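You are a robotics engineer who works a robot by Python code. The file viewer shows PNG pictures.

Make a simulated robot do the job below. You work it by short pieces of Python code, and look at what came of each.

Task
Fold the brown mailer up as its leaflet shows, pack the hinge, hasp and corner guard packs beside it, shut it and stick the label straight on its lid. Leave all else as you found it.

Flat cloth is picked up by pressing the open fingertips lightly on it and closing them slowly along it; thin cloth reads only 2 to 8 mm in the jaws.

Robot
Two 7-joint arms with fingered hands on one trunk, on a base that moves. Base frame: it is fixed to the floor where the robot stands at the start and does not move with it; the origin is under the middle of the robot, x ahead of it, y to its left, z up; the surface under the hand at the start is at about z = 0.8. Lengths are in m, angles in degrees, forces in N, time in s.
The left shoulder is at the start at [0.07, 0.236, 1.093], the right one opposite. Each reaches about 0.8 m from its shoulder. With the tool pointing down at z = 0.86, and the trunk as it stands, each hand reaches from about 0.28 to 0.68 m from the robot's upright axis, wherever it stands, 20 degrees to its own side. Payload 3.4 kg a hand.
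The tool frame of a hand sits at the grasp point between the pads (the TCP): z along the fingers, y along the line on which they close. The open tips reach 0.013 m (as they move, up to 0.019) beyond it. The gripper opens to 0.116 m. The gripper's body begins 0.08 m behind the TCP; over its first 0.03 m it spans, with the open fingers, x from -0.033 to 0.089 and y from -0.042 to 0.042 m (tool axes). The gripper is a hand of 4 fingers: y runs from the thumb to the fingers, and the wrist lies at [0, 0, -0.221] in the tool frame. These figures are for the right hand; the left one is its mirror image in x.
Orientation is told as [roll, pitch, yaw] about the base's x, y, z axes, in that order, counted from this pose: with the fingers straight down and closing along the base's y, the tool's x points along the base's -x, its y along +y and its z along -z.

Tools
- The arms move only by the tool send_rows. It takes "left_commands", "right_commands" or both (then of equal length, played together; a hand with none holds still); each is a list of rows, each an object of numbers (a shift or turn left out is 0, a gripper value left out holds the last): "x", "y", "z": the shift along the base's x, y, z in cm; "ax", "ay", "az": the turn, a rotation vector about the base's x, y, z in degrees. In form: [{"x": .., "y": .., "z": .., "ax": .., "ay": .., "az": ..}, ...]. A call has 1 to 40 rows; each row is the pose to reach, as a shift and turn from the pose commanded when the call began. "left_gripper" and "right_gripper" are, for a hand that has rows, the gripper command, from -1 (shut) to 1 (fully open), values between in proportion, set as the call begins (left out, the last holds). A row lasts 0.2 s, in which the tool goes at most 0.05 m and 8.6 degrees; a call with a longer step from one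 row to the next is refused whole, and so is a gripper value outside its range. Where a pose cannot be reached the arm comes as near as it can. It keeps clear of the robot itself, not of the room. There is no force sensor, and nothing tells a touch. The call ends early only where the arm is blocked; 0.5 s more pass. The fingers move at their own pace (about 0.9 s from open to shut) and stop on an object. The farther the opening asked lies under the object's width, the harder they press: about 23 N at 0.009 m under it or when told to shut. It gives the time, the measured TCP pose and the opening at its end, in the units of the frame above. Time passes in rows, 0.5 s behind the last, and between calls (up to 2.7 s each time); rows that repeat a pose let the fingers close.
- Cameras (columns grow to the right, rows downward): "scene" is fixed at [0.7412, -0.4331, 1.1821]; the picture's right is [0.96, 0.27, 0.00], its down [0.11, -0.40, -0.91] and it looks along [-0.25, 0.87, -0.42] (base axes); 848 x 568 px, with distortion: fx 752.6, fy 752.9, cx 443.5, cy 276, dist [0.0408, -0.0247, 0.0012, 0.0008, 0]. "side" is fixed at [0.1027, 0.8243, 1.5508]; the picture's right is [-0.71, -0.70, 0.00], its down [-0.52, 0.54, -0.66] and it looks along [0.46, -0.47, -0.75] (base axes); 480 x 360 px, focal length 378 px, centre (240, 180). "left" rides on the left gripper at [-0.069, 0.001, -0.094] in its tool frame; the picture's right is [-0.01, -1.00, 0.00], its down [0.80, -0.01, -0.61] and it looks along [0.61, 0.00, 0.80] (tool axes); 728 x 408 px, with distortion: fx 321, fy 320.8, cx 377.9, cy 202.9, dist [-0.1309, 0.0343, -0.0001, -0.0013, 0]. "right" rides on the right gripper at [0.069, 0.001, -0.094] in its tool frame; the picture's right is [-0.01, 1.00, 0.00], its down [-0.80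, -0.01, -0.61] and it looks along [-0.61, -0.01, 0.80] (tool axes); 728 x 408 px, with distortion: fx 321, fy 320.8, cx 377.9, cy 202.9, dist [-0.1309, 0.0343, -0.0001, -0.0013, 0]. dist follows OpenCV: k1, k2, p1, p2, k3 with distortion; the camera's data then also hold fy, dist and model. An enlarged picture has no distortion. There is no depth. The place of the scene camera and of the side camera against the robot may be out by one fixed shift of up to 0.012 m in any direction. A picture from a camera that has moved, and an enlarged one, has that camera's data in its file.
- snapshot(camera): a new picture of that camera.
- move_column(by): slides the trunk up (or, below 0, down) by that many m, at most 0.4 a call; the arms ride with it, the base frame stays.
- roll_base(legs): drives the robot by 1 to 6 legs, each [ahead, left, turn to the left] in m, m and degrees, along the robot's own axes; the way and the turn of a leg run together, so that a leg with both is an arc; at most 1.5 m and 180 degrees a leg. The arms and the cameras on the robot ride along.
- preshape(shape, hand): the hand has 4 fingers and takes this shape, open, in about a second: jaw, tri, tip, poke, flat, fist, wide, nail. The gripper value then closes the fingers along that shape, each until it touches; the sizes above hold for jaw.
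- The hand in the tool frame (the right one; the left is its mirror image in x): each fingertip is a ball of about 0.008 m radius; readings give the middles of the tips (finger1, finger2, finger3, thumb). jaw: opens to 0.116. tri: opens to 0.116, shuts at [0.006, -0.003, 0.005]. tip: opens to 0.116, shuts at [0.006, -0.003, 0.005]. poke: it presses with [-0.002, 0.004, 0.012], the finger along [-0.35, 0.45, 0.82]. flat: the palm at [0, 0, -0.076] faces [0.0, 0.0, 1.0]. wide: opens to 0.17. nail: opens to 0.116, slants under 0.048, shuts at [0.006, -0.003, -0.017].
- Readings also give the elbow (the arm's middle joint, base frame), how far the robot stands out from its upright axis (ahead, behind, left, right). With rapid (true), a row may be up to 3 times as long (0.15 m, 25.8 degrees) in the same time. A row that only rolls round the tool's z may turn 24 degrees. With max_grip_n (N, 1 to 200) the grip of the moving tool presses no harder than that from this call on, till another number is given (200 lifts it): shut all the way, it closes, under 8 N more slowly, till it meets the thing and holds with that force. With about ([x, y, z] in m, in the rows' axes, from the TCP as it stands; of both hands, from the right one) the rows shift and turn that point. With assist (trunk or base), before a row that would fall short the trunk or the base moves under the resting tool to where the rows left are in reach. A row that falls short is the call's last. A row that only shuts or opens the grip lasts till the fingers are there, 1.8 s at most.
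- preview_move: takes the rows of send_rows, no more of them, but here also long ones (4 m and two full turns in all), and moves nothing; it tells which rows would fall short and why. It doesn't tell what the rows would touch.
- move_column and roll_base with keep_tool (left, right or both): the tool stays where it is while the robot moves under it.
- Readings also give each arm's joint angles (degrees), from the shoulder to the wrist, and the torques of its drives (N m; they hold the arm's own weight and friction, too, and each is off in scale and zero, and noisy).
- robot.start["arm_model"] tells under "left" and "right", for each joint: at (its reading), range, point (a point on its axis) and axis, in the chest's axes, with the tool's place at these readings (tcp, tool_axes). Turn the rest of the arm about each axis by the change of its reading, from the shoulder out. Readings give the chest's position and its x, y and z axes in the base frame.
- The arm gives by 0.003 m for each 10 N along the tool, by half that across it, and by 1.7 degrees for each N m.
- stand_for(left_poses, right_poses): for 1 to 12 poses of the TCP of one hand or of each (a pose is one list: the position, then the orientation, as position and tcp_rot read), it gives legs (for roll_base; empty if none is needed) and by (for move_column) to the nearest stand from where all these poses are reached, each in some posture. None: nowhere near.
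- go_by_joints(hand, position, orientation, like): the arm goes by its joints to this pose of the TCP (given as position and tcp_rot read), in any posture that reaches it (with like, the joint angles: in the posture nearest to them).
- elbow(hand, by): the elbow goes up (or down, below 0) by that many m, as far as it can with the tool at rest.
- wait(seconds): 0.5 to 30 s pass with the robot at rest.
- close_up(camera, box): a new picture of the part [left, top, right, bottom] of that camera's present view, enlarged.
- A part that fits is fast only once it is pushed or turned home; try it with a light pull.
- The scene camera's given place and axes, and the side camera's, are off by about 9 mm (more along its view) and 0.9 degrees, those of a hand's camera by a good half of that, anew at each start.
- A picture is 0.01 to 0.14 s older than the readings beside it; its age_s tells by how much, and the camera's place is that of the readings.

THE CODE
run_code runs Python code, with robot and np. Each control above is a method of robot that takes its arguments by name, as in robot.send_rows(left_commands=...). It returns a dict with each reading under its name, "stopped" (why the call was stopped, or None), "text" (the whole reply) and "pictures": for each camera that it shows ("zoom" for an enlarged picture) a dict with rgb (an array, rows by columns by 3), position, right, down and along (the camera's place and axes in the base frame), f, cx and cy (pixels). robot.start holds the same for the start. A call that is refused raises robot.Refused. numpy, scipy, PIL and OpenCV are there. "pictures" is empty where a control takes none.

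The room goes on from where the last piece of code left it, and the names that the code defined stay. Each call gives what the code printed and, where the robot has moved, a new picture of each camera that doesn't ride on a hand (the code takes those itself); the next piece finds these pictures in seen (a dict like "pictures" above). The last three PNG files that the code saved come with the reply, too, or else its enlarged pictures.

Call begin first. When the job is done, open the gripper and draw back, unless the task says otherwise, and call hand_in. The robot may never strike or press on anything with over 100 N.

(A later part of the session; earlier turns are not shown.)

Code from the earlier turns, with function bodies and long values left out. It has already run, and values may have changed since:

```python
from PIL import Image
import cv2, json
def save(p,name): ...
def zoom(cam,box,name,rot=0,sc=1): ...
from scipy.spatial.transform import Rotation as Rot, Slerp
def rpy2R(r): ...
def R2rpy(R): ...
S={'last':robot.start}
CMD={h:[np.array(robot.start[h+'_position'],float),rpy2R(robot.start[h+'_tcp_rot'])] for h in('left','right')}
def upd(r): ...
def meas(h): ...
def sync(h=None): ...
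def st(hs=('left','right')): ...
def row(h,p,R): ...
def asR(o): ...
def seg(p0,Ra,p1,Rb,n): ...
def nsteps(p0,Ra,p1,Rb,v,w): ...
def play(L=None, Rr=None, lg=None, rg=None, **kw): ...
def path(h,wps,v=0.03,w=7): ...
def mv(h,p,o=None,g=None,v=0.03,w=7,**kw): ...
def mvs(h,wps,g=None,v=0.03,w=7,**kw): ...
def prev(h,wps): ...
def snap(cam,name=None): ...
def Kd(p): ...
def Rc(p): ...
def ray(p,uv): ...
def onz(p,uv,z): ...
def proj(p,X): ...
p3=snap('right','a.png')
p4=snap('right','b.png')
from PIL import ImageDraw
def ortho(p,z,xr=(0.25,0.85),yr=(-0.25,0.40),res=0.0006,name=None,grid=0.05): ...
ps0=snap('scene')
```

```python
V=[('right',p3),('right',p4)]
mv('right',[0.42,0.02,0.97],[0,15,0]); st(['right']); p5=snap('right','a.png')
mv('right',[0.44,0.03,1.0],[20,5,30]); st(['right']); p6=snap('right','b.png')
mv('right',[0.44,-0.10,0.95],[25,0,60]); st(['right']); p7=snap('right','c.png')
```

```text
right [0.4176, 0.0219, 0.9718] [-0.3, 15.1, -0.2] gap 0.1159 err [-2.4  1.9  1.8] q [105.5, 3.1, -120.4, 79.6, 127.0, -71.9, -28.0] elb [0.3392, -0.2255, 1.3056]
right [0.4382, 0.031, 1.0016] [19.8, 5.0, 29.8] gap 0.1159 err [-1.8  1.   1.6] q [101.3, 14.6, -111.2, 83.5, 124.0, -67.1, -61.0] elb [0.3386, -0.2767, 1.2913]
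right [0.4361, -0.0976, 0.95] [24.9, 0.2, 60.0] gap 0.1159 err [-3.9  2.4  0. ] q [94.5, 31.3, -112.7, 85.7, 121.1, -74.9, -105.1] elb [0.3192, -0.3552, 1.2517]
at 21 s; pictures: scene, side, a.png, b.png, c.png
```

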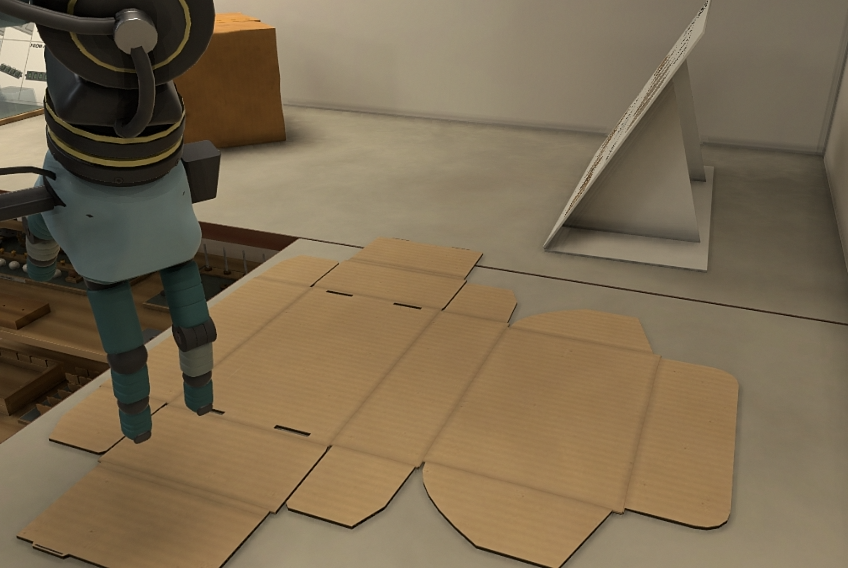

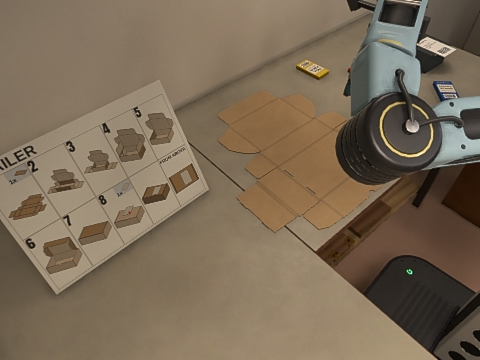

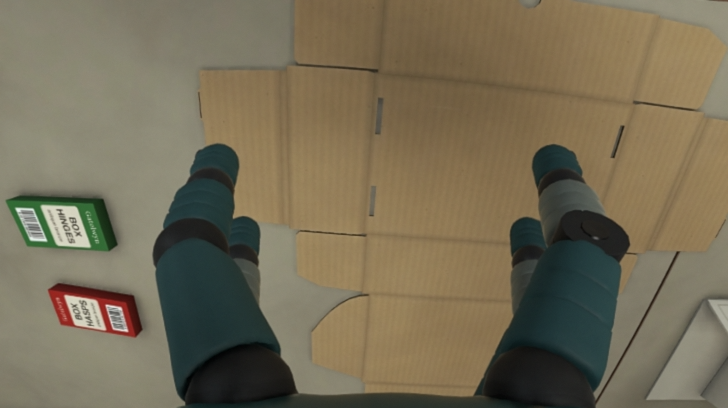

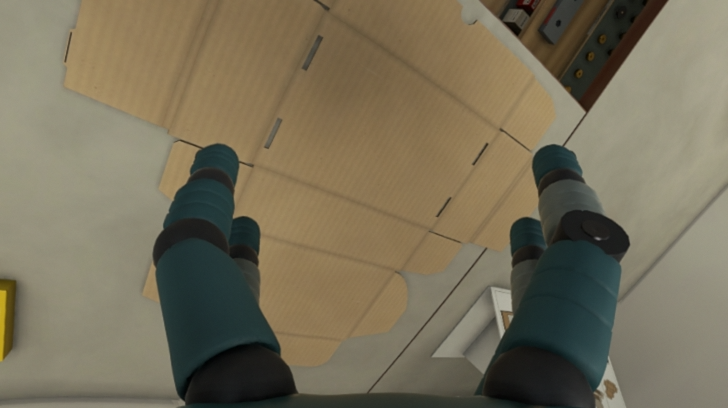

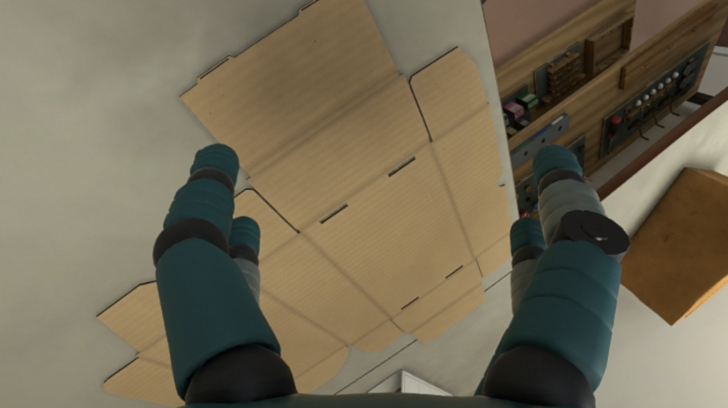

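```python
mv('right',[0.40,-0.25,1.05],[0,0,30]); st(['right'])
mv('left',[0.45,0.25,1.0],[0,0,30]); st(['left']); p8=snap('left','a.png')
mv('left',[0.45,0.22,0.98],[0,0,90]); st(['left']); p9=snap('left','b.png')
mv('left',[0.50,0.15,1.0],[10,-15,45]); st(['left']); p10=snap('left','c.png')
```

```text
right [0.396, -0.2505, 1.051] [-0.3, 0.0, 29.7] gap 0.1159 err [-4.  -0.5  1. ] q [124.8, 65.4, -121.8, 123.5, 101.4, -82.9, -66.3] elb [0.1925, -0.4761, 1.3037]
left [0.4498, 0.2507, 1.0019] [0.1, -0.2, 29.6] gap 0.1161 err [-0.2  0.7  1.9] q [72.5, 59.9, -73.7, 110.3, -98.2, 94.0, -11.5] elb [0.2246, 0.4567, 1.2081]
left [0.447, 0.2217, 0.981] [0.3, 0.0, 90.1] gap 0.1161 err [-3.   1.7  1. ] q [68.2, 55.1, -72.2, 110.0, -101.6, 93.9, 52.7] elb [0.238, 0.4442, 1.191]
left [0.4976, 0.1503, 1.0028] [10.1, -15.1, 44.8] gap 0.1161 err [-2.4  0.3  2.8] q [83.0, 28.7, -87.1, 92.6, -107.4, 104.2, 18.6] elb [0.3241, 0.3432, 1.2202]
at 29 s; pictures: scene, side, a.png, b.png, c.png
```

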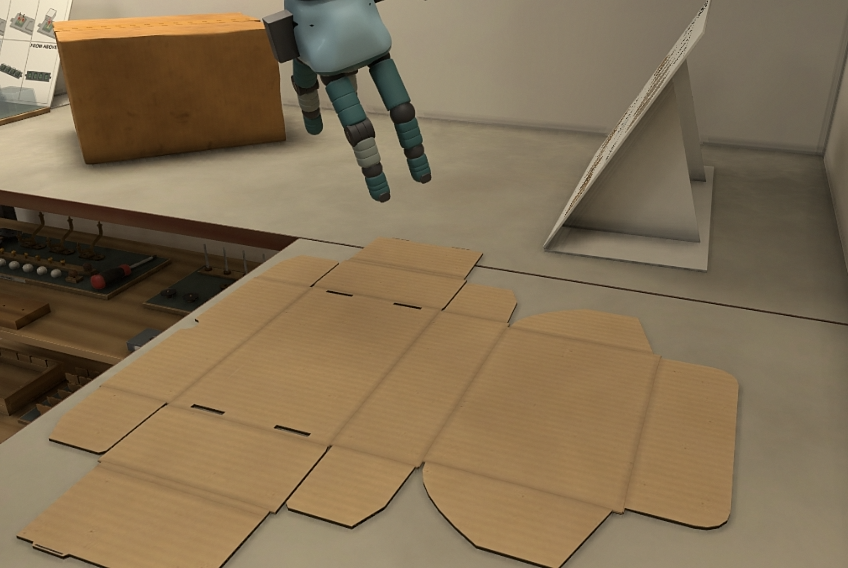

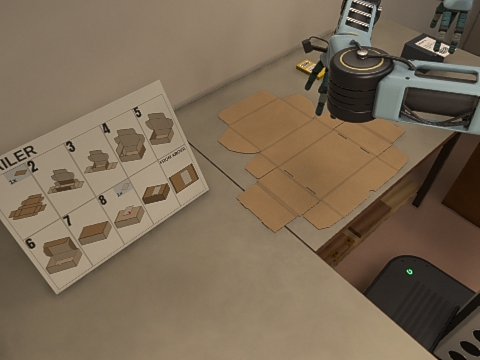

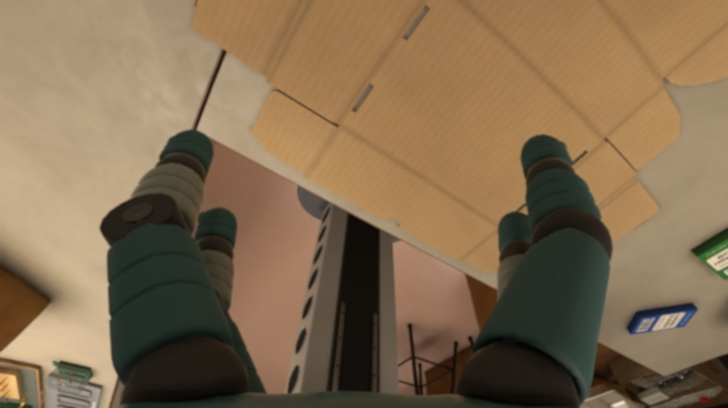

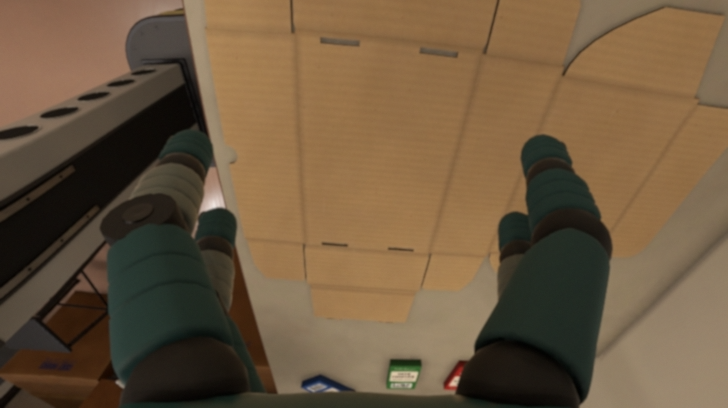

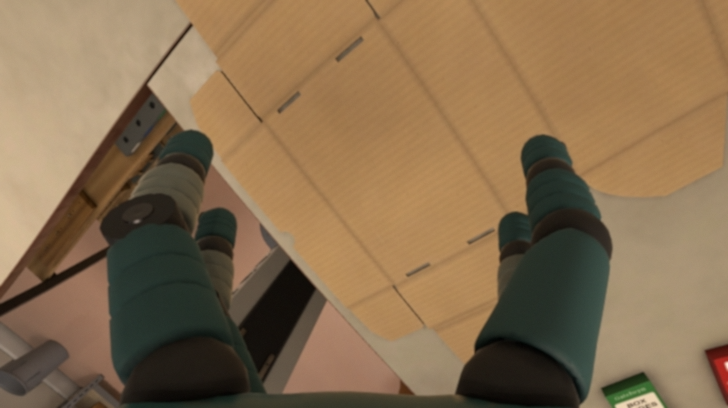

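```python
from scipy.optimize import least_squares
obs=[('right',p3,{'RF':(457,97),'RB':(449,158),'LF':(614,117),'LB':(601,172)}),
('right',p4,{'RF':(397,59),'RB':(391,122),'LF':(567,79)}),
('right',p5,{'RF':(379,116),'RB':(372,200),'LF':(618,141)}),
('right',p6,{'RF':(312,53),'RB':(272,133),'LF':(480,154),'LB':(443,206)}),
('right',p7,{'RF':(401,166),'RB':(334,213),'LF':(454,272),'LB':(410,302)}),
('left',p8,{'LB':(416,22),'LF':(362,97)}),
('left',p9,{'LF':(340,41),'LB':(438,52),'RF':(334,244),'RB':(400,249)}),
('left',p10,{'LF':(289,102),'LB':(349,48),'RF':(418,270),'RB':(481,236)})]
def slotc(p,uv):
    im=np.asarray(p['rgb']).astype(float); u,v=uv
    u0,v0=max(0,u-26),max(0,v-26); c=im[v0:v+27,u0:u+27]
    f=c[...,0]-c[...,2]; bg=np.median(f); m=(f<bg*0.6).astype(np.uint8)
    n,lab=cv2.connectedComponents(m); yy,xx=np.nonzero(m); k=np.argmin((xx+u0-u)**2+(yy+v0-v)**2); mm=lab==lab[yy[k],xx[k]]
    yy,xx=np.nonzero(mm); return np.array([xx.mean()+u0,yy.mean()+v0]),mm.sum()
O=[]
for h,p,d in obs:
    for k,uv in d.items():
        c,n=slotc(p,uv); 
        if np.linalg.norm(c-uv)>2.5: print('skip',k,uv,c,n); c=np.array(uv,float)
        O.append((h,p,k,c))
def corr(p,x):
    q=dict(p); M=Rc(p); q['position']=np.array(p['position'])+x[:3]@M
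    M2=Rot.from_rotvec(x[3:6]).as_matrix()@M; q['right'],q['down'],q['along']=M2; return q
names=['RF','RB','LF','LB']
def res(x):
    r=[]
    for h,p,k,c in O:
        q=corr(p,x[:6] if h=='right' else x[6:12]); i=names.index(k)
        r+=list(proj(q,[x[13+2*i],x[14+2*i],x[12]])[0]-c)
    r+=list(x[0:3]/0.005*.7)+list(x[3:6]/0.009*.7)+list(x[6:9]/0.005*.7)+list(x[9:12]/0.009*.7)
    return r
x0=np.r_[np.zeros(12),0.803,.41,.02,.49,.014,.43,.244,.51,.237]
s=least_squares(res,x0); print(s.x, np.std(s.fun[:-12])); print(np.round(s.fun[:-12],1))
```

```text
Traceback (most recent call last):
  File "code11", line 20, in <module>
    c,n=slotc(p,uv);
        ~~~~~^^^^^^
  File "code11", line 15, in slotc
    n,lab=cv2.connectedComponents(m); yy,xx=np.nonzero(m); k=np.argmin((xx+u0-u)**2+(yy+v0-v)**2); mm=lab==lab[yy[k],xx[k]]
                                                             ~~~~~~~~~^^^^^^^^^^^^^^^^^^^^^^^^^^^
ValueError: attempt to get argmin of an empty sequence
at 29 s; pictures: none, as the robot has not moved
```

```python
def slotc(p,uv):
    im=np.asarray(p['rgb']).astype(float); u,v=uv
    u0,v0=max(0,u-26),max(0,v-26); c=im[v0:v+27,u0:u+27]
    f=c[...,0]-c[...,2]; bg=np.median(f); lo=f[v-v0-3:v-v0+4,u-u0-3:u-u0+4].min(); m=(f<(bg+lo)/2).astype(np.uint8)
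    n,lab=cv2.connectedComponents(m); yy,xx=np.nonzero(m); k=np.argmin((xx+u0-u)**2+(yy+v0-v)**2); mm=lab==lab[yy[k],xx[k]]
    yy,xx=np.nonzero(mm); return np.array([xx.mean()+u0,yy.mean()+v0]),mm.sum()
O=[]
for h,p,d in obs:
    for k,uv in d.items():
        c,n=slotc(p,uv); 
        if np.linalg.norm(c-uv)>2.5: print('skip',k,uv,c,n); c=np.array(uv,float)
        O.append((h,p,k,c))
def corr(p,x):
    q=dict(p); M=Rc(p); q['position']=np.array(p['position'])+x[:3]@M
    M2=Rot.from_rotvec(x[3:6]).as_matrix()@M; q['right'],q['down'],q['along']=M2; return q
names=['RF','RB','LF','LB']
def res(x):
    r=[]
    for h,p,k,c in O:
        q=corr(p,x[:6] if h=='right' else x[6:12]); i=names.index(k)
        r+=list(proj(q,[x[13+2*i],x[14+2*i],x[12]])[0]-c)
    r+=list(x[0:3]/0.005*.7)+list(x[3:6]/0.009*.7)+list(x[6:9]/0.005*.7)+list(x[9:12]/0.009*.7)
    return r
x0=np.r_[np.zeros(12),0.803,.41,.02,.49,.014,.43,.244,.51,.237]
s=least_squares(res,x0); print(s.x, np.std(s.fun[:-12])); print(np.round(s.fun[:-12],1))
```

```text
[-0.0047 -0.006  -0.0112  0.0048  0.0016  0.0066  0.0066  0.0025 -0.0067 -0.0056  0.0034  0.0042  0.8015  0.4015  0.0163  0.482   0.0095  0.4198
  0.2449  0.5009  0.2379] 0.6817126534272224
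[-0.   0.7 -0.2  0.6 -0.   0.5 -0.3  0.5  0.7 -0.2  0.5  0.1  0.4 -0.1  0.2  0.5  0.   0.2 -0.6  0.1 -1.1 -0.5 -1.2 -0.3 -0.6 -0.9 -1.1 -0.4  1.1
 -0.4  0.7 -0.1  1.3 -0.2  0.9  0.2  0.2 -0.4  0.4 -0.6  0.9 -0.4  0.9 -0.2  1.3 -0.2  1.1 -0.  -1.2  0.7 -1.4  1.  -1.1  0.2 -1.3  0.1]
at 29 s; pictures: none, as the robot has not moved
```

```python
def tips(h,r=None):
    r=r or S['last']; p=np.array(r[h+'_position']); R=rpy2R(r[h+'_tcp_rot']); return p+np.array(r[h+'_fingertips'])@R.T
def draw(p,pts=None,lines=None,name=None,rad=None,sc=1,col=(255,0,0),crop=None,im=None):
    if im is None:
        im=Image.fromarray(np.asarray(p['rgb']).astype(np.uint8))
        if sc!=1: im=im.resize((int(im.width*sc),int(im.height*sc)),Image.BICUBIC)
    dr=ImageDraw.Draw(im)
    if pts is not None:
        for X in np.array(pts).reshape(-1,3):
            u,v=(proj(p,X)[0]+.5)*sc-.5; dd=np.dot(X-p['position'],p['along'])
            if dd<=0: continue
            r=3 if rad is None else rad*p['f']/dd*sc
            dr.ellipse([u-r,v-r,u+r,v+r],outline=col)
    for L in lines or []:
        L=np.array(L); Q=np.concatenate([np.linspace(L[i],L[i+1],8) for i in range(len(L)-1)])
        if (((Q-p['position'])@np.array(p['along']))<=0.01).any(): continue
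        dr.line([tuple(x) for x in (proj(p,Q)+.5)*sc-.5],fill=col)
    if name: (im.crop([c*sc for c in crop]) if crop else im).save(name)
    return im
for h,n,x in (('right','a.png',s.x[:6]),('left','b.png',s.x[6:12])):
    p=snap(h); im=draw(p,tips(h),rad=0.008,sc=2); draw(corr(p,x),tips(h),rad=0.008,sc=2,im=im,col=(0,255,0),name=n)
```

```text
at 29 s; pictures: a.png, b.png
```

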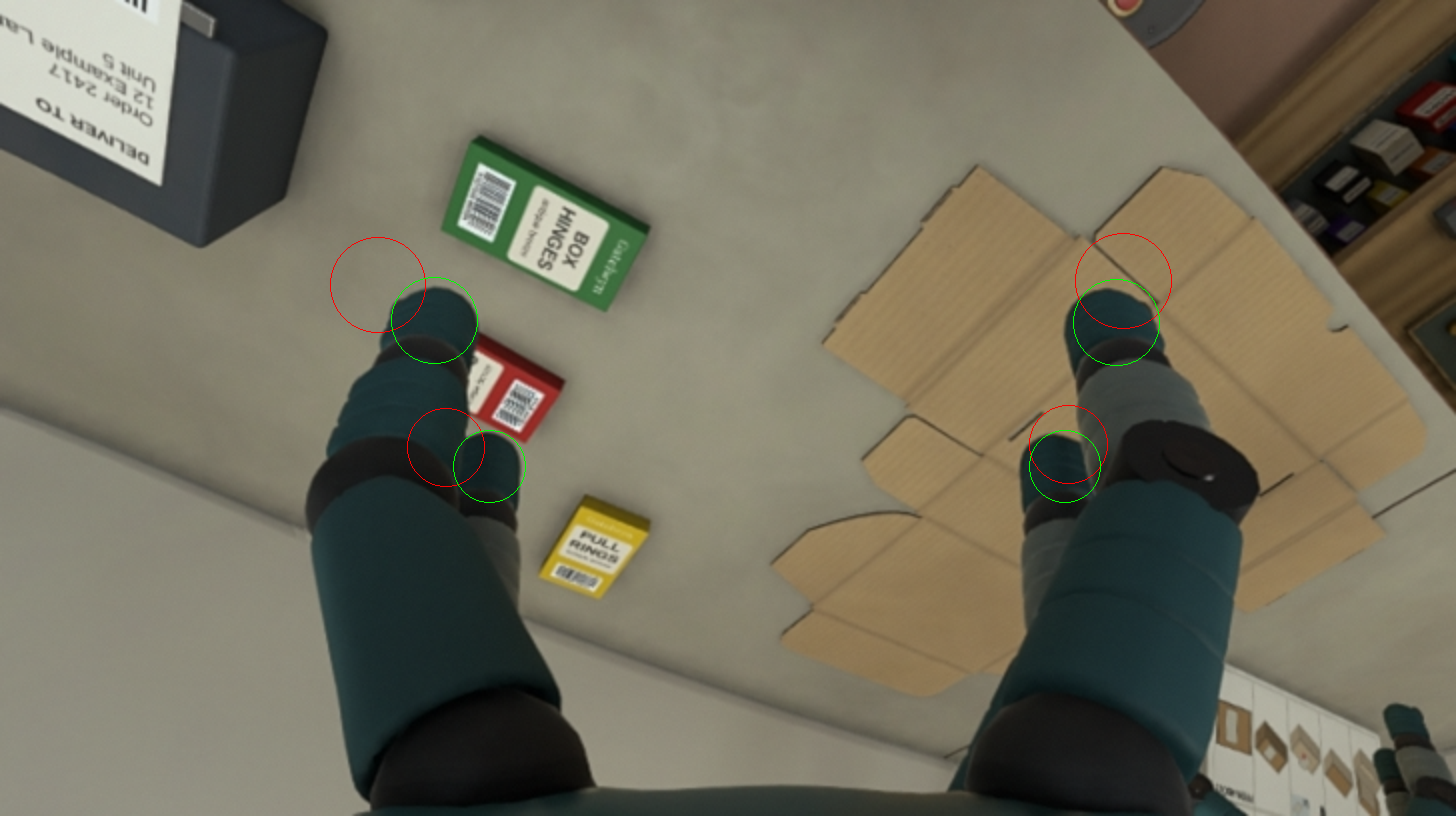

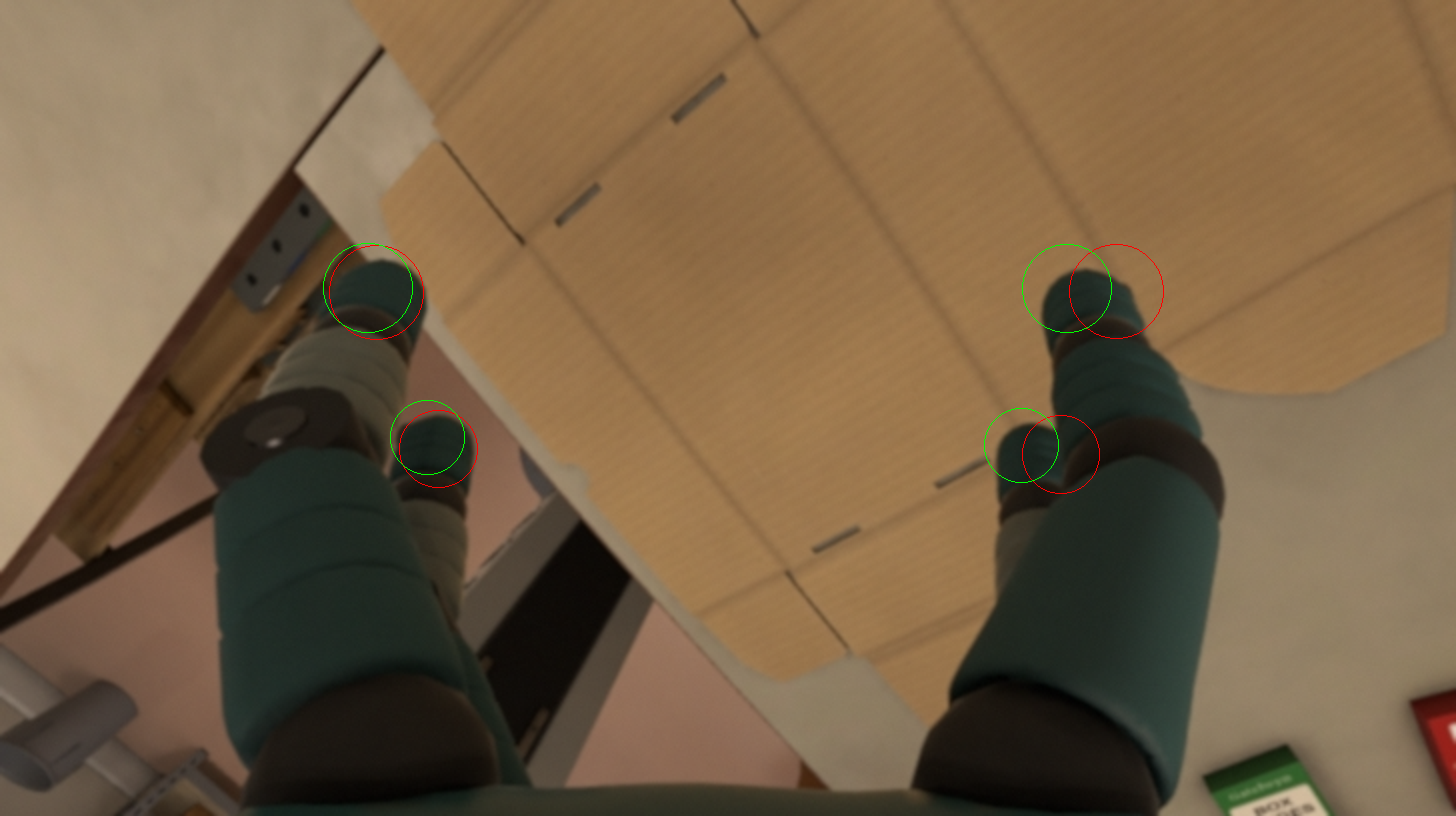

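```python
pr=snap('right'); pl=snap('left')
def nomtips(h):
    p,R=meas(h); T=np.array([[0.019,0.066,0.005],[-0.019,0.066,0.005],[-0.019,-0.066,0.005],[0.019,-0.066,0.005]])
    return p+T@R.T
TO=[]
for h,p,uvs,x in (('right',pr,[(432,329),(487,469),(1111,331),(1060,469)],s.x[:6]),('left',pl,[(381,303),(435,451),(1088,312),(1034,460)],s.x[6:12])):
    T=nomtips(h); pp=proj(corr(p,x),T)
    for uv in uvs:
        uv=(np.array(uv)+.5)/2-.5; TO.append((h,p,T[np.argmin(np.linalg.norm(pp-uv,axis=1))],uv))
def res2(x):
    r=res(x)
    for h,p,X,uv in TO: r+=list((proj(corr(p,x[:6] if h=='right' else x[6:12]),X)[0]-uv)*0.5)
    return r
s2=least_squares(res2,s.x); print(s2.x); print(np.round(s2.fun,1))
CAL={'right':s2.x[:6],'left':s2.x[6:12]}
ZT=s2.x[12]
ortho(corr(p4,CAL['right']),ZT,name='a.png',xr=(0.25,0.85),yr=(-0.2,0.45))
ortho(corr(p9,CAL['left']),ZT,name='b.png',xr=(0.25,0.85),yr=(-0.2,0.45))
ortho(corr(p5,CAL['right']),ZT,name='c.png',xr=(0.25,0.85),yr=(-0.2,0.45))
```

```text
[-0.0035 -0.0073 -0.0119  0.0061  0.0039  0.0071  0.0019 -0.0024 -0.0061  0.0062 -0.0075  0.      0.8005  0.4005  0.0165  0.4814  0.0097  0.4191
  0.2456  0.5001  0.2388]
[-0.1  0.6 -0.3  0.6  0.1  0.6 -0.1  0.4  0.7 -0.2  0.5  0.2  0.5  0.  -0.1  0.4 -0.2  0.  -0.9  0.2 -1.1 -0.3 -1.  -0.1 -0.7 -0.8 -0.9 -0.6  1.
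 -0.3  0.6 -0.1  1.2 -0.3  1.  -0.1  0.5  0.2  0.3  0.   1.5 -0.7  2.  -0.5  1.1 -0.5  1.  -0.7 -1.7  1.2 -1.6  1.2 -1.   0.1 -1.2  0.2 -0.5 -1.
 -1.7  0.5  0.3  0.6  0.3 -0.3 -0.9  0.5 -0.6  0.   0.6 -0.3 -0.6  0.4  0.5 -0.7 -0.2  0.5 -0.6 -0.2  0.2  0.9 -0.4 -0.9 -0.4 -0.3]
at 29 s; pictures: a.png, b.png, c.png
```

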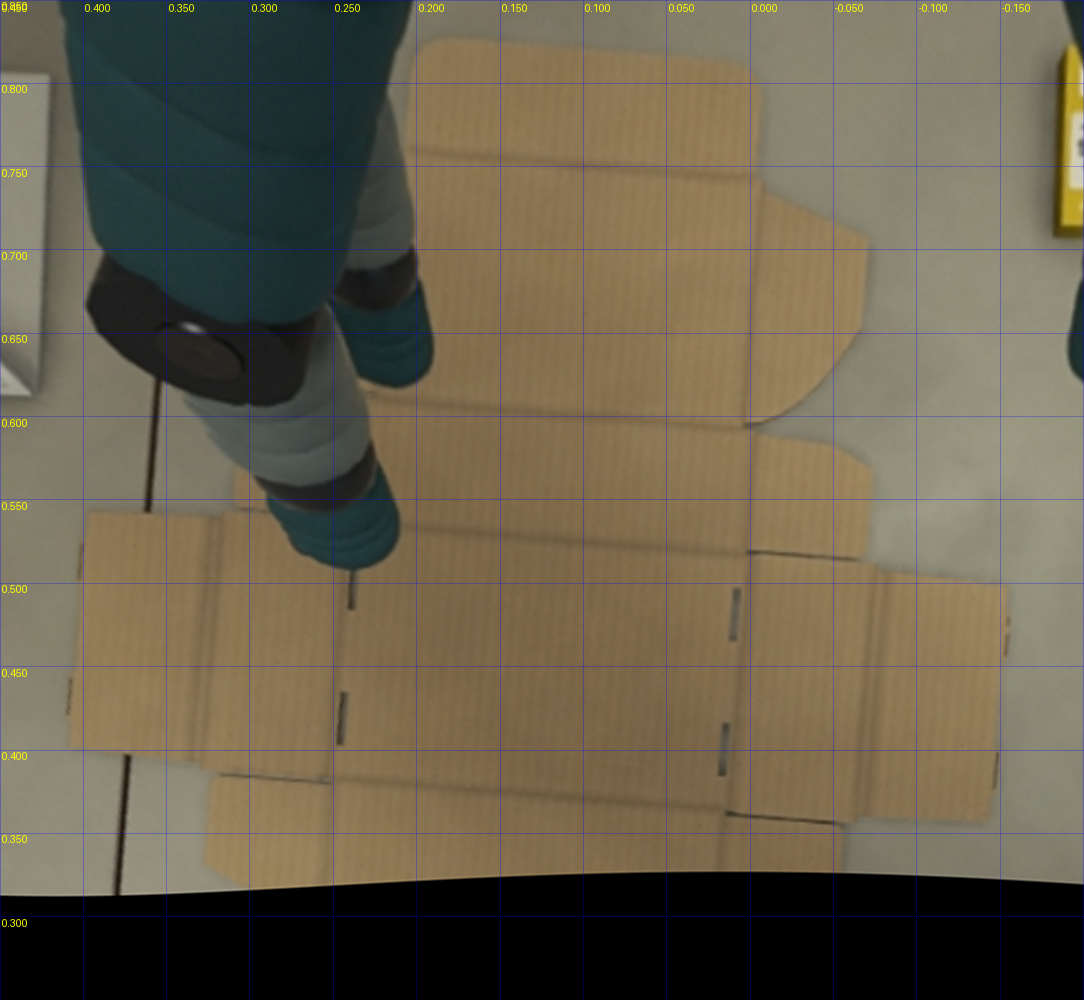

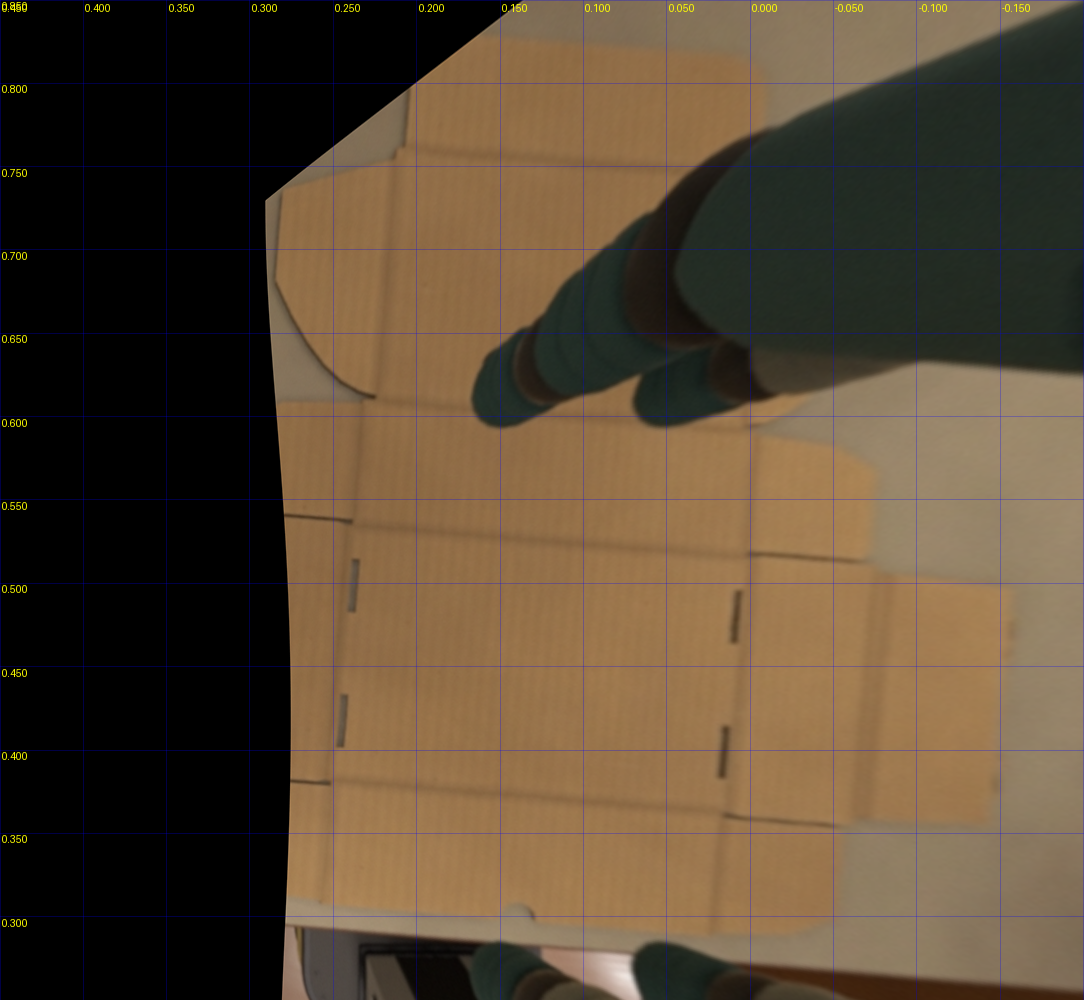

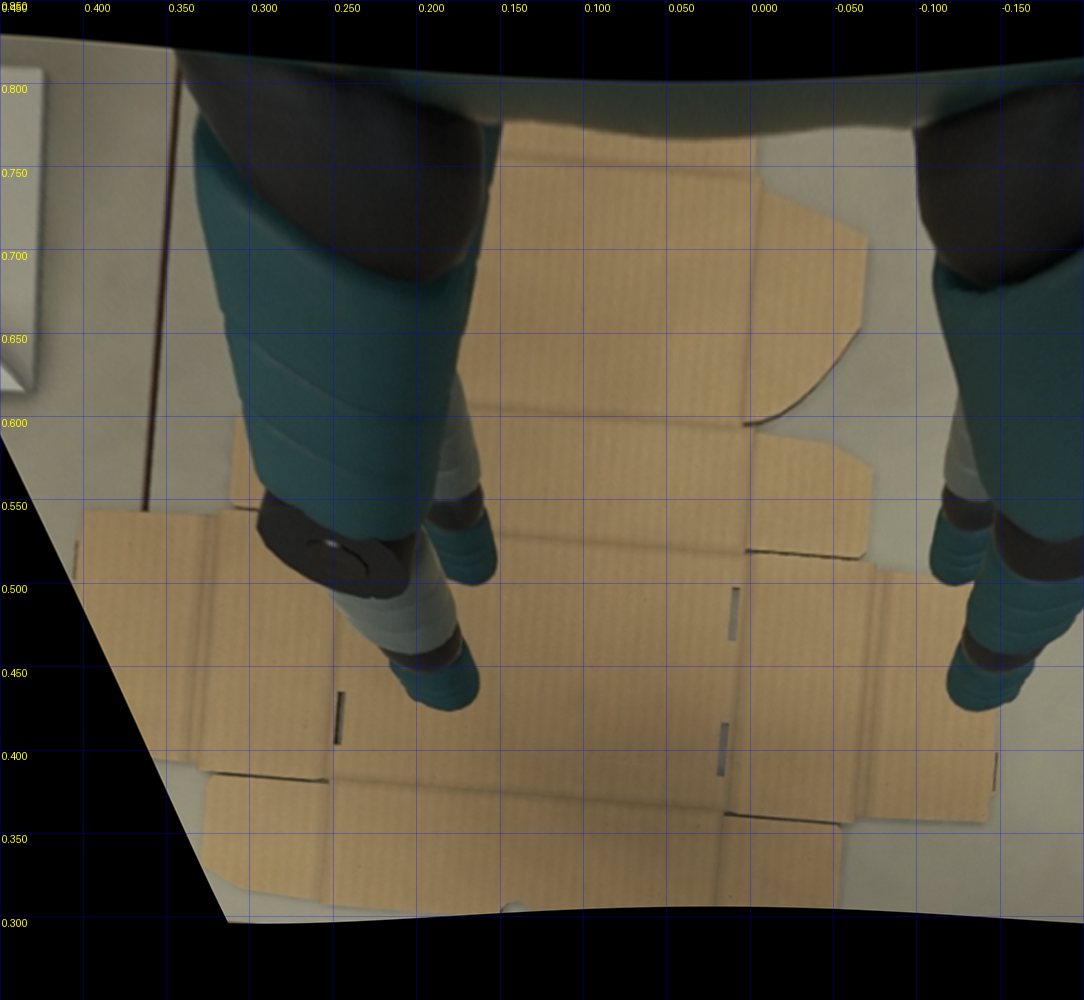

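```python
pairs=[((602,760),(0.4005,0.0165)),((616,619),(0.4814,0.0097)),((195,728),(0.4191,0.2456)),((211,586),(0.5001,0.2388)),
((655,168),(0.7432,-0.0072)),((268,133),(0.7600,0.2112)),((762,231),(0.7072,-0.072)),((141,175),(0.734,0.2814)),((880,832),(0.3568,-0.1428))]
UV=[proj(ps0,[0.85-a[1]*.0006,0.40-a[0]*.0006,0.803])[0] for a,b in pairs]; XW=[[b[0],b[1],ZT] for a,b in pairs]
UV.append(np.array([378.5,237.5])); XW.append([0.4005,0.4085,ZT])   # left inner wall front corner
UV.append(np.array([482.5,251.5])); XW.append([0.5422,0.3985,ZT])
f=lambda x: np.r_[(proj(corr(ps0,x),XW)-np.array(UV)).ravel(),x[:3]/0.02,x[3:]/0.02]
s3=least_squares(f,np.zeros(6)); print(s3.x,np.round(s3.fun,1)); CAL['scene']=s3.x
def Rz(d): return Rot.from_euler('z',d,degrees=True).as_matrix()
def Ry(d): return Rot.from_euler('y',d,degrees=True).as_matrix()
def Rx(d): return Rot.from_euler('x',d,degrees=True).as_matrix()
def inframe(p,o,R):
    q=dict(p); q['position']=(np.array(p['position'])-o)@R; M=Rc(p)@R; q['right'],q['down'],q['along']=M; return q
B={'o':np.array([0.4503,0.1276,ZT]),'yaw':-4.7}
ortho(inframe(corr(ps0,CAL['scene']),B['o'],Rz(B['yaw'])),0,xr=(-0.18,0.40),yr=(-0.3,0.3),res=0.0005,name='a.png')
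ortho(inframe(corr(p5,CAL['right']),B['o'],Rz(B['yaw'])),0,xr=(-0.18,0.40),yr=(-0.3,0.3),res=0.0005,name='b.png')
```

```text
[0.001  0.0064 0.0072 0.014  0.0141 0.0023] [ 0.9  0.3  0.1  0.1  0.8  0.5  0.7  0.1  0.5 -1.5 -0.  -0.4 -0.4  1.8 -0.9 -0.3 -0.6 -0.7 -0.8 -0.6 -0.2  0.6  0.   0.3  0.4  0.7  0.7  0.1]
at 29 s; pictures: a.png, b.png
```

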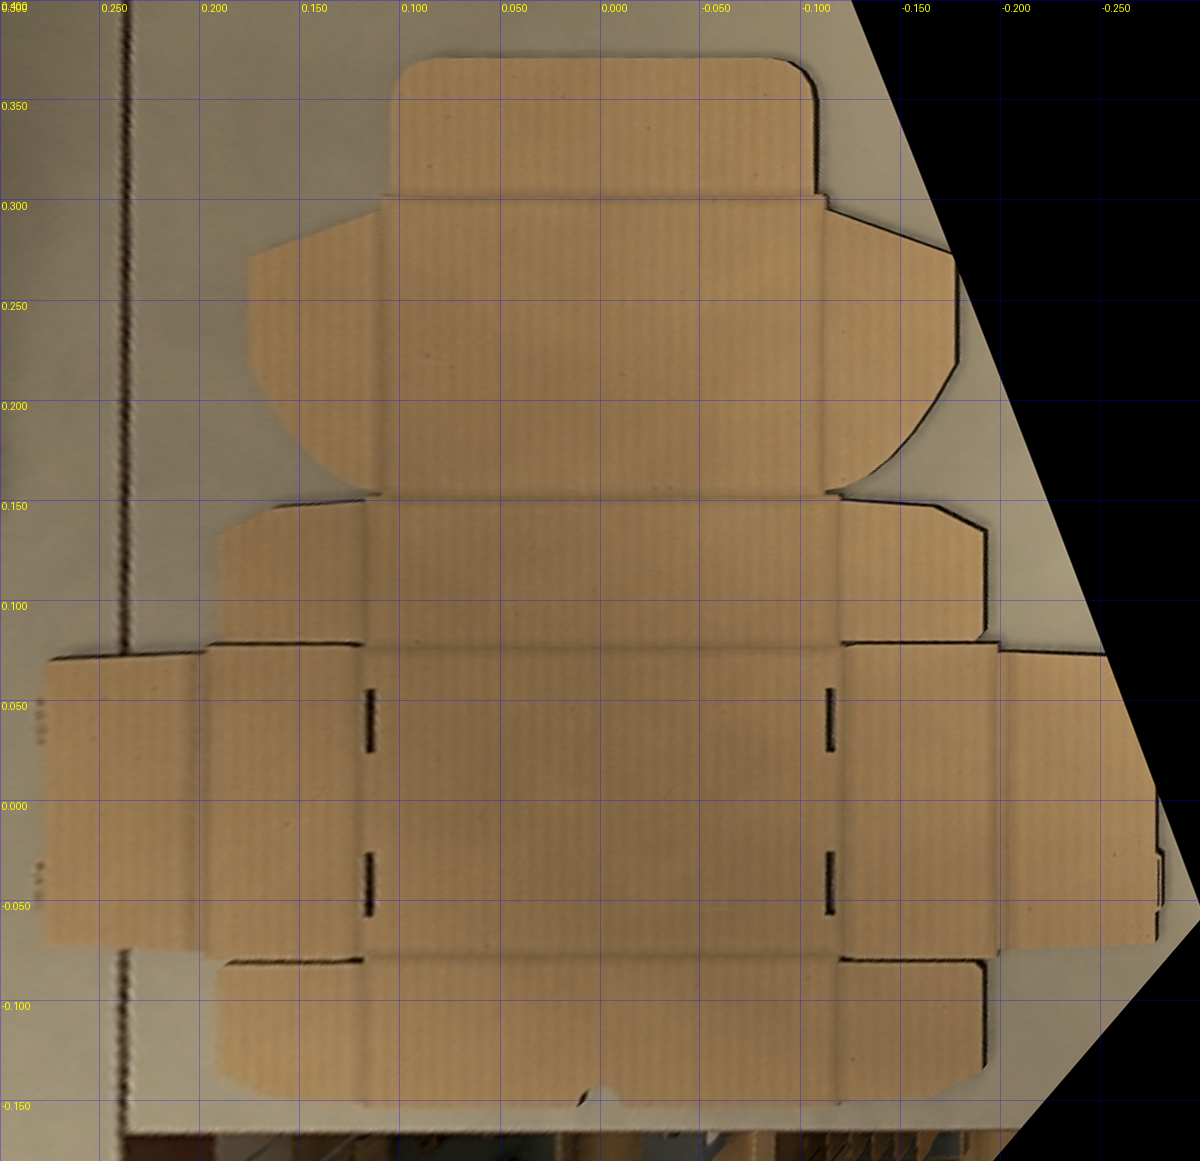

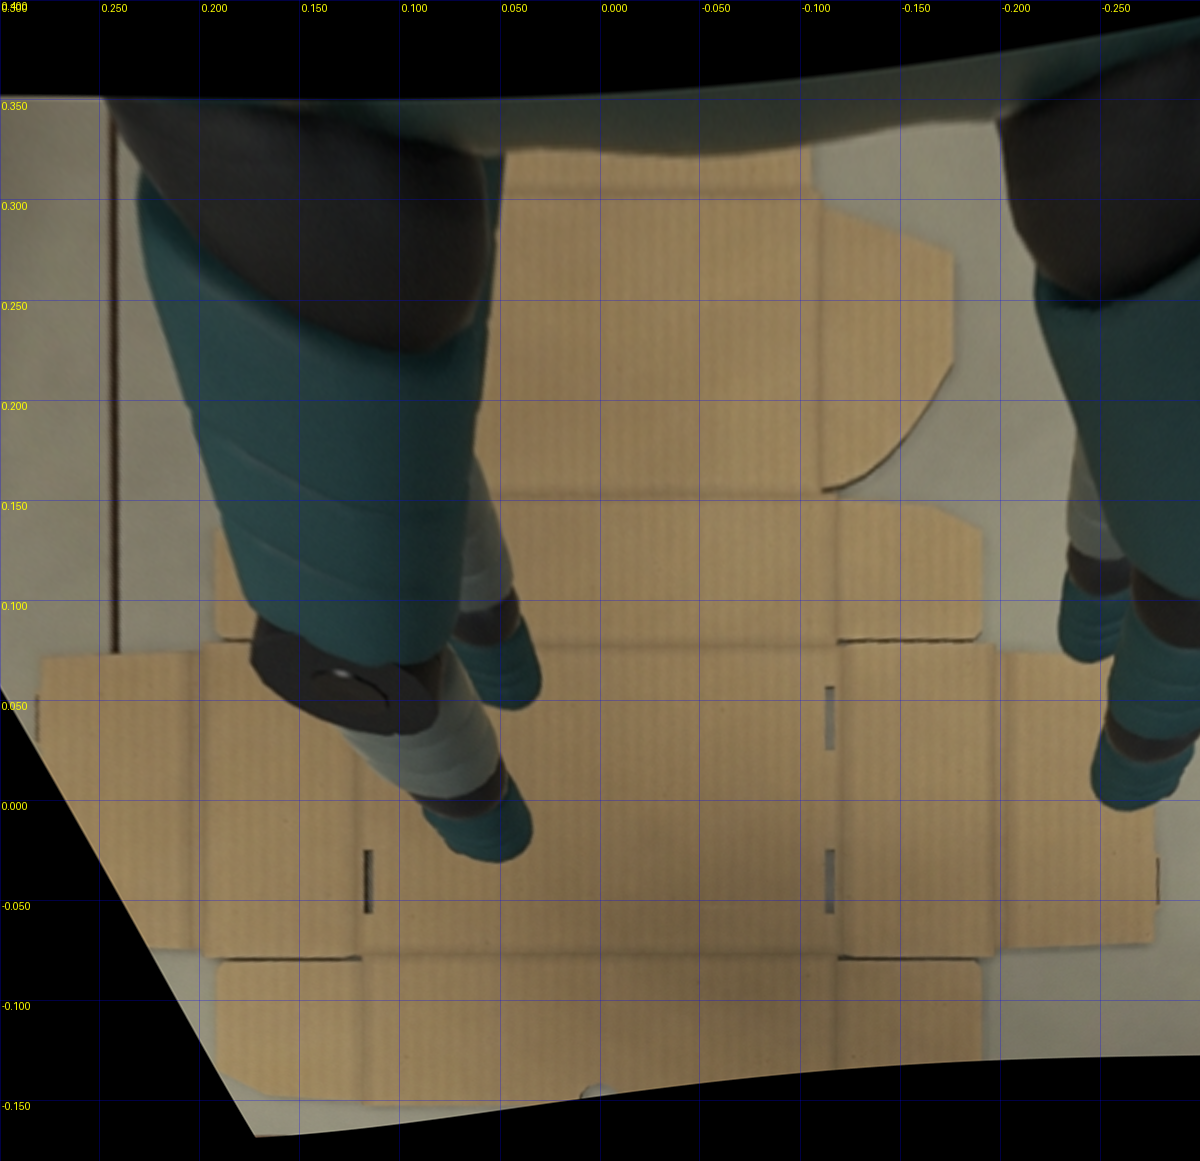

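```python
_snap=snap
def snap(cam,name=None):
    p=robot.snapshot(camera=cam)['pictures'][cam]
    if name: save(p,name)
    return corr(p,CAL[cam]) if cam in CAL else p
mv('left',[0.40,0.33,1.05],[0,0,45])
mv('right',[0.55,-0.05,0.93],[0,0,-75]); st(['right'])
def crop(p,box,sc=1.5):
    im=Image.fromarray(np.asarray(p['rgb']).astype(np.uint8)).crop(box); return im.resize((int(im.width*sc),int(im.height*sc)),Image.BICUBIC)
def tile(ims,name,cols=4):
    w=max(i.width for i in ims);h=max(i.height for i in ims); rows=(len(ims)+cols-1)//cols
    T=Image.new('RGB',(w*min(cols,len(ims)),h*rows))
    for k,i in enumerate(ims): T.paste(i,((k%cols)*w,(k//cols)*h))
    T.save(name)
def hold(h,g=None,n=1,**kw):
    P=[tuple(CMD[h])]*n
    return play(L=P,lg=g,**kw) if h=='left' else play(Rr=P,rg=g,**kw)
ims=[]
for sh in ['jaw','nail','poke','flat','fist','wide','tip','tri']:
    r=upd(robot.preshape(shape=sh,hand='right')); print(sh,r['right_fingertips'],r['right_finger_gap'])
    ims.append(crop(snap('scene'),(170,100,530,480),1))
tile(ims,'a.png')
```

```text
right [0.5475, -0.0479, 0.9306] [-0.3, -0.3, -75.2] gap 0.1159 err [-2.5  2.1  0.6] q [96.4, 7.7, -120.8, 63.9, 110.1, -66.8, 35.5] elb [0.3426, -0.2486, 1.2663]
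jaw [[0.0191, 0.0655, 0.0048], [-0.0197, 0.0667, 0.0056], [-0.0191, -0.0654, 0.0052], [0.0194, -0.0663, 0.0048]] 0.1159
nail [[0.0191, 0.0655, 0.0048], [-0.0197, 0.0667, 0.0056], [-0.0191, -0.0654, 0.0052], [0.0194, -0.0663, 0.0048]] 0.1159
poke [[0.0191, 0.0124, -0.0185], [-0.0192, 0.0118, -0.0173], [-0.0189, -0.0119, -0.017], [0.0015, 0.002, 0.006]] 0.0
flat [[0.0188, 0.019, 0.0142], [-0.0192, 0.0109, 0.0124], [-0.0185, -0.0123, 0.0131], [0.0085, 0.0179, 0.0018]] 0.0
fist [[0.0185, -0.0134, 0.0014], [-0.0188, 0.006, 0.0113], [-0.0196, -0.003, 0.0092], [0.0083, -0.0015, 0.0055]] 0.0
wide [[0.0185, 0.0691, 0.0046], [-0.0192, 0.0695, 0.0029], [-0.0193, -0.0725, 0.0021], [0.0161, -0.0882, -0.0078]] 0.1429
tip [[0.0188, 0.0664, 0.0035], [-0.0191, 0.0666, 0.0041], [-0.019, -0.066, 0.0038], [0.0194, -0.0663, 0.004]] 0.1158
tri [[0.0194, 0.0658, 0.0046], [-0.0192, 0.0662, 0.0048], [-0.019, -0.0658, 0.0047], [0.0184, -0.066, 0.0043]] 0.1158
at 44 s; pictures: scene, side, a.png
```

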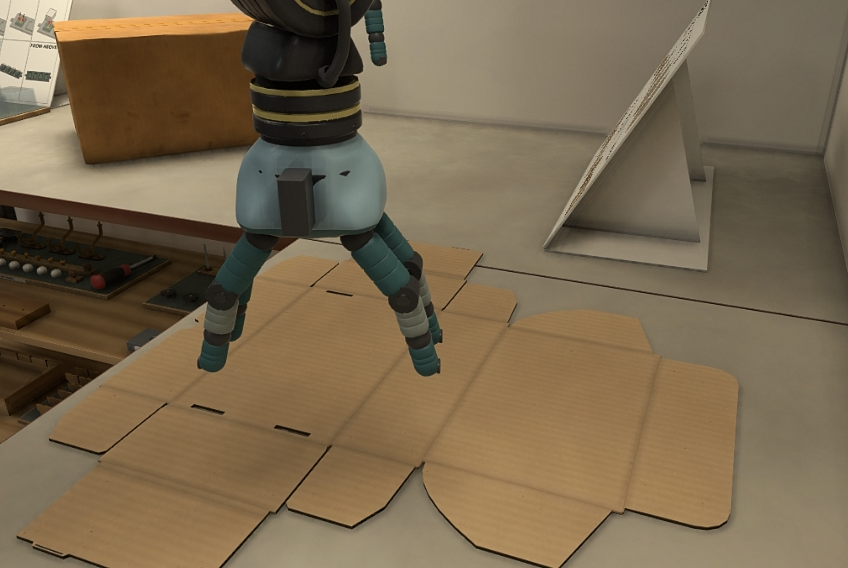

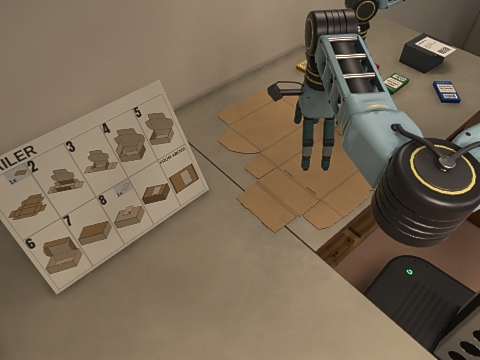

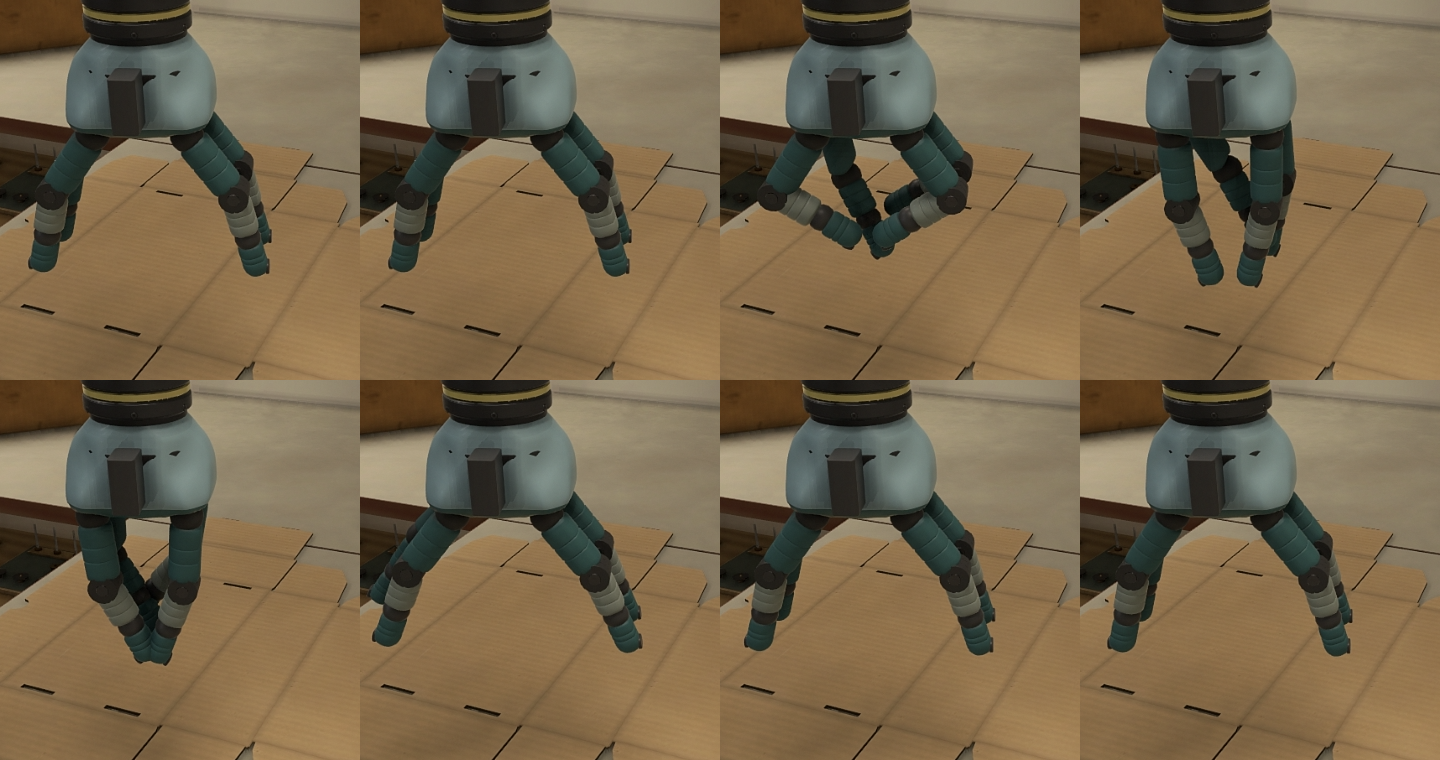

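```python
ims=[]
def zim(cam,box,sc=1):
    r=robot.close_up(camera=cam,box=list(box)); p=r['pictures']['zoom']
    im=Image.fromarray(np.asarray(p['rgb']).astype(np.uint8))
    return im.resize((int(im.width*sc),int(im.height*sc)),Image.LANCZOS) if sc!=1 else im
for sh,gs in (('nail',[0,-0.2,-0.5,-0.8,-1]),('jaw',[0,-0.5,-1]),('tip',[-1])):
    upd(robot.preshape(shape=sh,hand='right'))
    for g in gs:
        r=hold('right',g,2); print(sh,g,r['right_fingertips'],r['right_finger_gap'])
        ims.append(zim('scene',(200,220,450,400),0.6))
tile(ims,'a.png',3)
```

```text
nail 0 [[0.0192, 0.0354, -0.0079], [-0.0184, 0.035, -0.0065], [-0.0187, -0.035, -0.007], [0.0188, -0.0355, -0.0076]] 0.0574
nail -0.2 [[0.0193, 0.0278, -0.0138], [-0.0183, 0.0282, -0.0142], [-0.0187, -0.0276, -0.0136], [0.0187, -0.0283, -0.0146]] 0.0461
nail -0.5 [[0.0189, 0.022, -0.0182], [-0.0189, 0.0223, -0.0178], [-0.0188, -0.0218, -0.018], [0.0198, -0.0217, -0.018]] 0.0287
nail -0.8 [[0.0193, 0.0122, -0.0178], [-0.019, 0.0128, -0.0185], [-0.0186, -0.0138, -0.018], [0.0188, -0.0128, -0.019]] 0.0117
nail -1 [[0.0189, 0.0047, -0.0183], [-0.0197, 0.003, -0.0181], [-0.0191, -0.0037, -0.0176], [0.0192, -0.0051, -0.019]] 0.0
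jaw 0 [[0.0183, 0.0378, 0.004], [-0.0186, 0.0363, 0.0049], [-0.0186, -0.0366, 0.0038], [0.0198, -0.0367, 0.0053]] 0.057
jaw -0.5 [[0.0194, 0.0205, 0.0042], [-0.0196, 0.0209, 0.0038], [-0.0187, -0.02, 0.0035], [0.0193, -0.0214, 0.0041]] 0.0281
jaw -1 [[0.0193, 0.0065, 0.0039], [-0.019, 0.0036, 0.0027], [-0.019, -0.0044, 0.0022], [0.0186, -0.0028, 0.004]] 0.0001
tip -1 [[0.0187, 0.0084, 0.0058], [-0.0193, 0.0072, 0.0062], [-0.0191, -0.0077, 0.0062], [0.0194, -0.0051, 0.0055]] 0.0
at 64 s; pictures: scene, side, a.png
```

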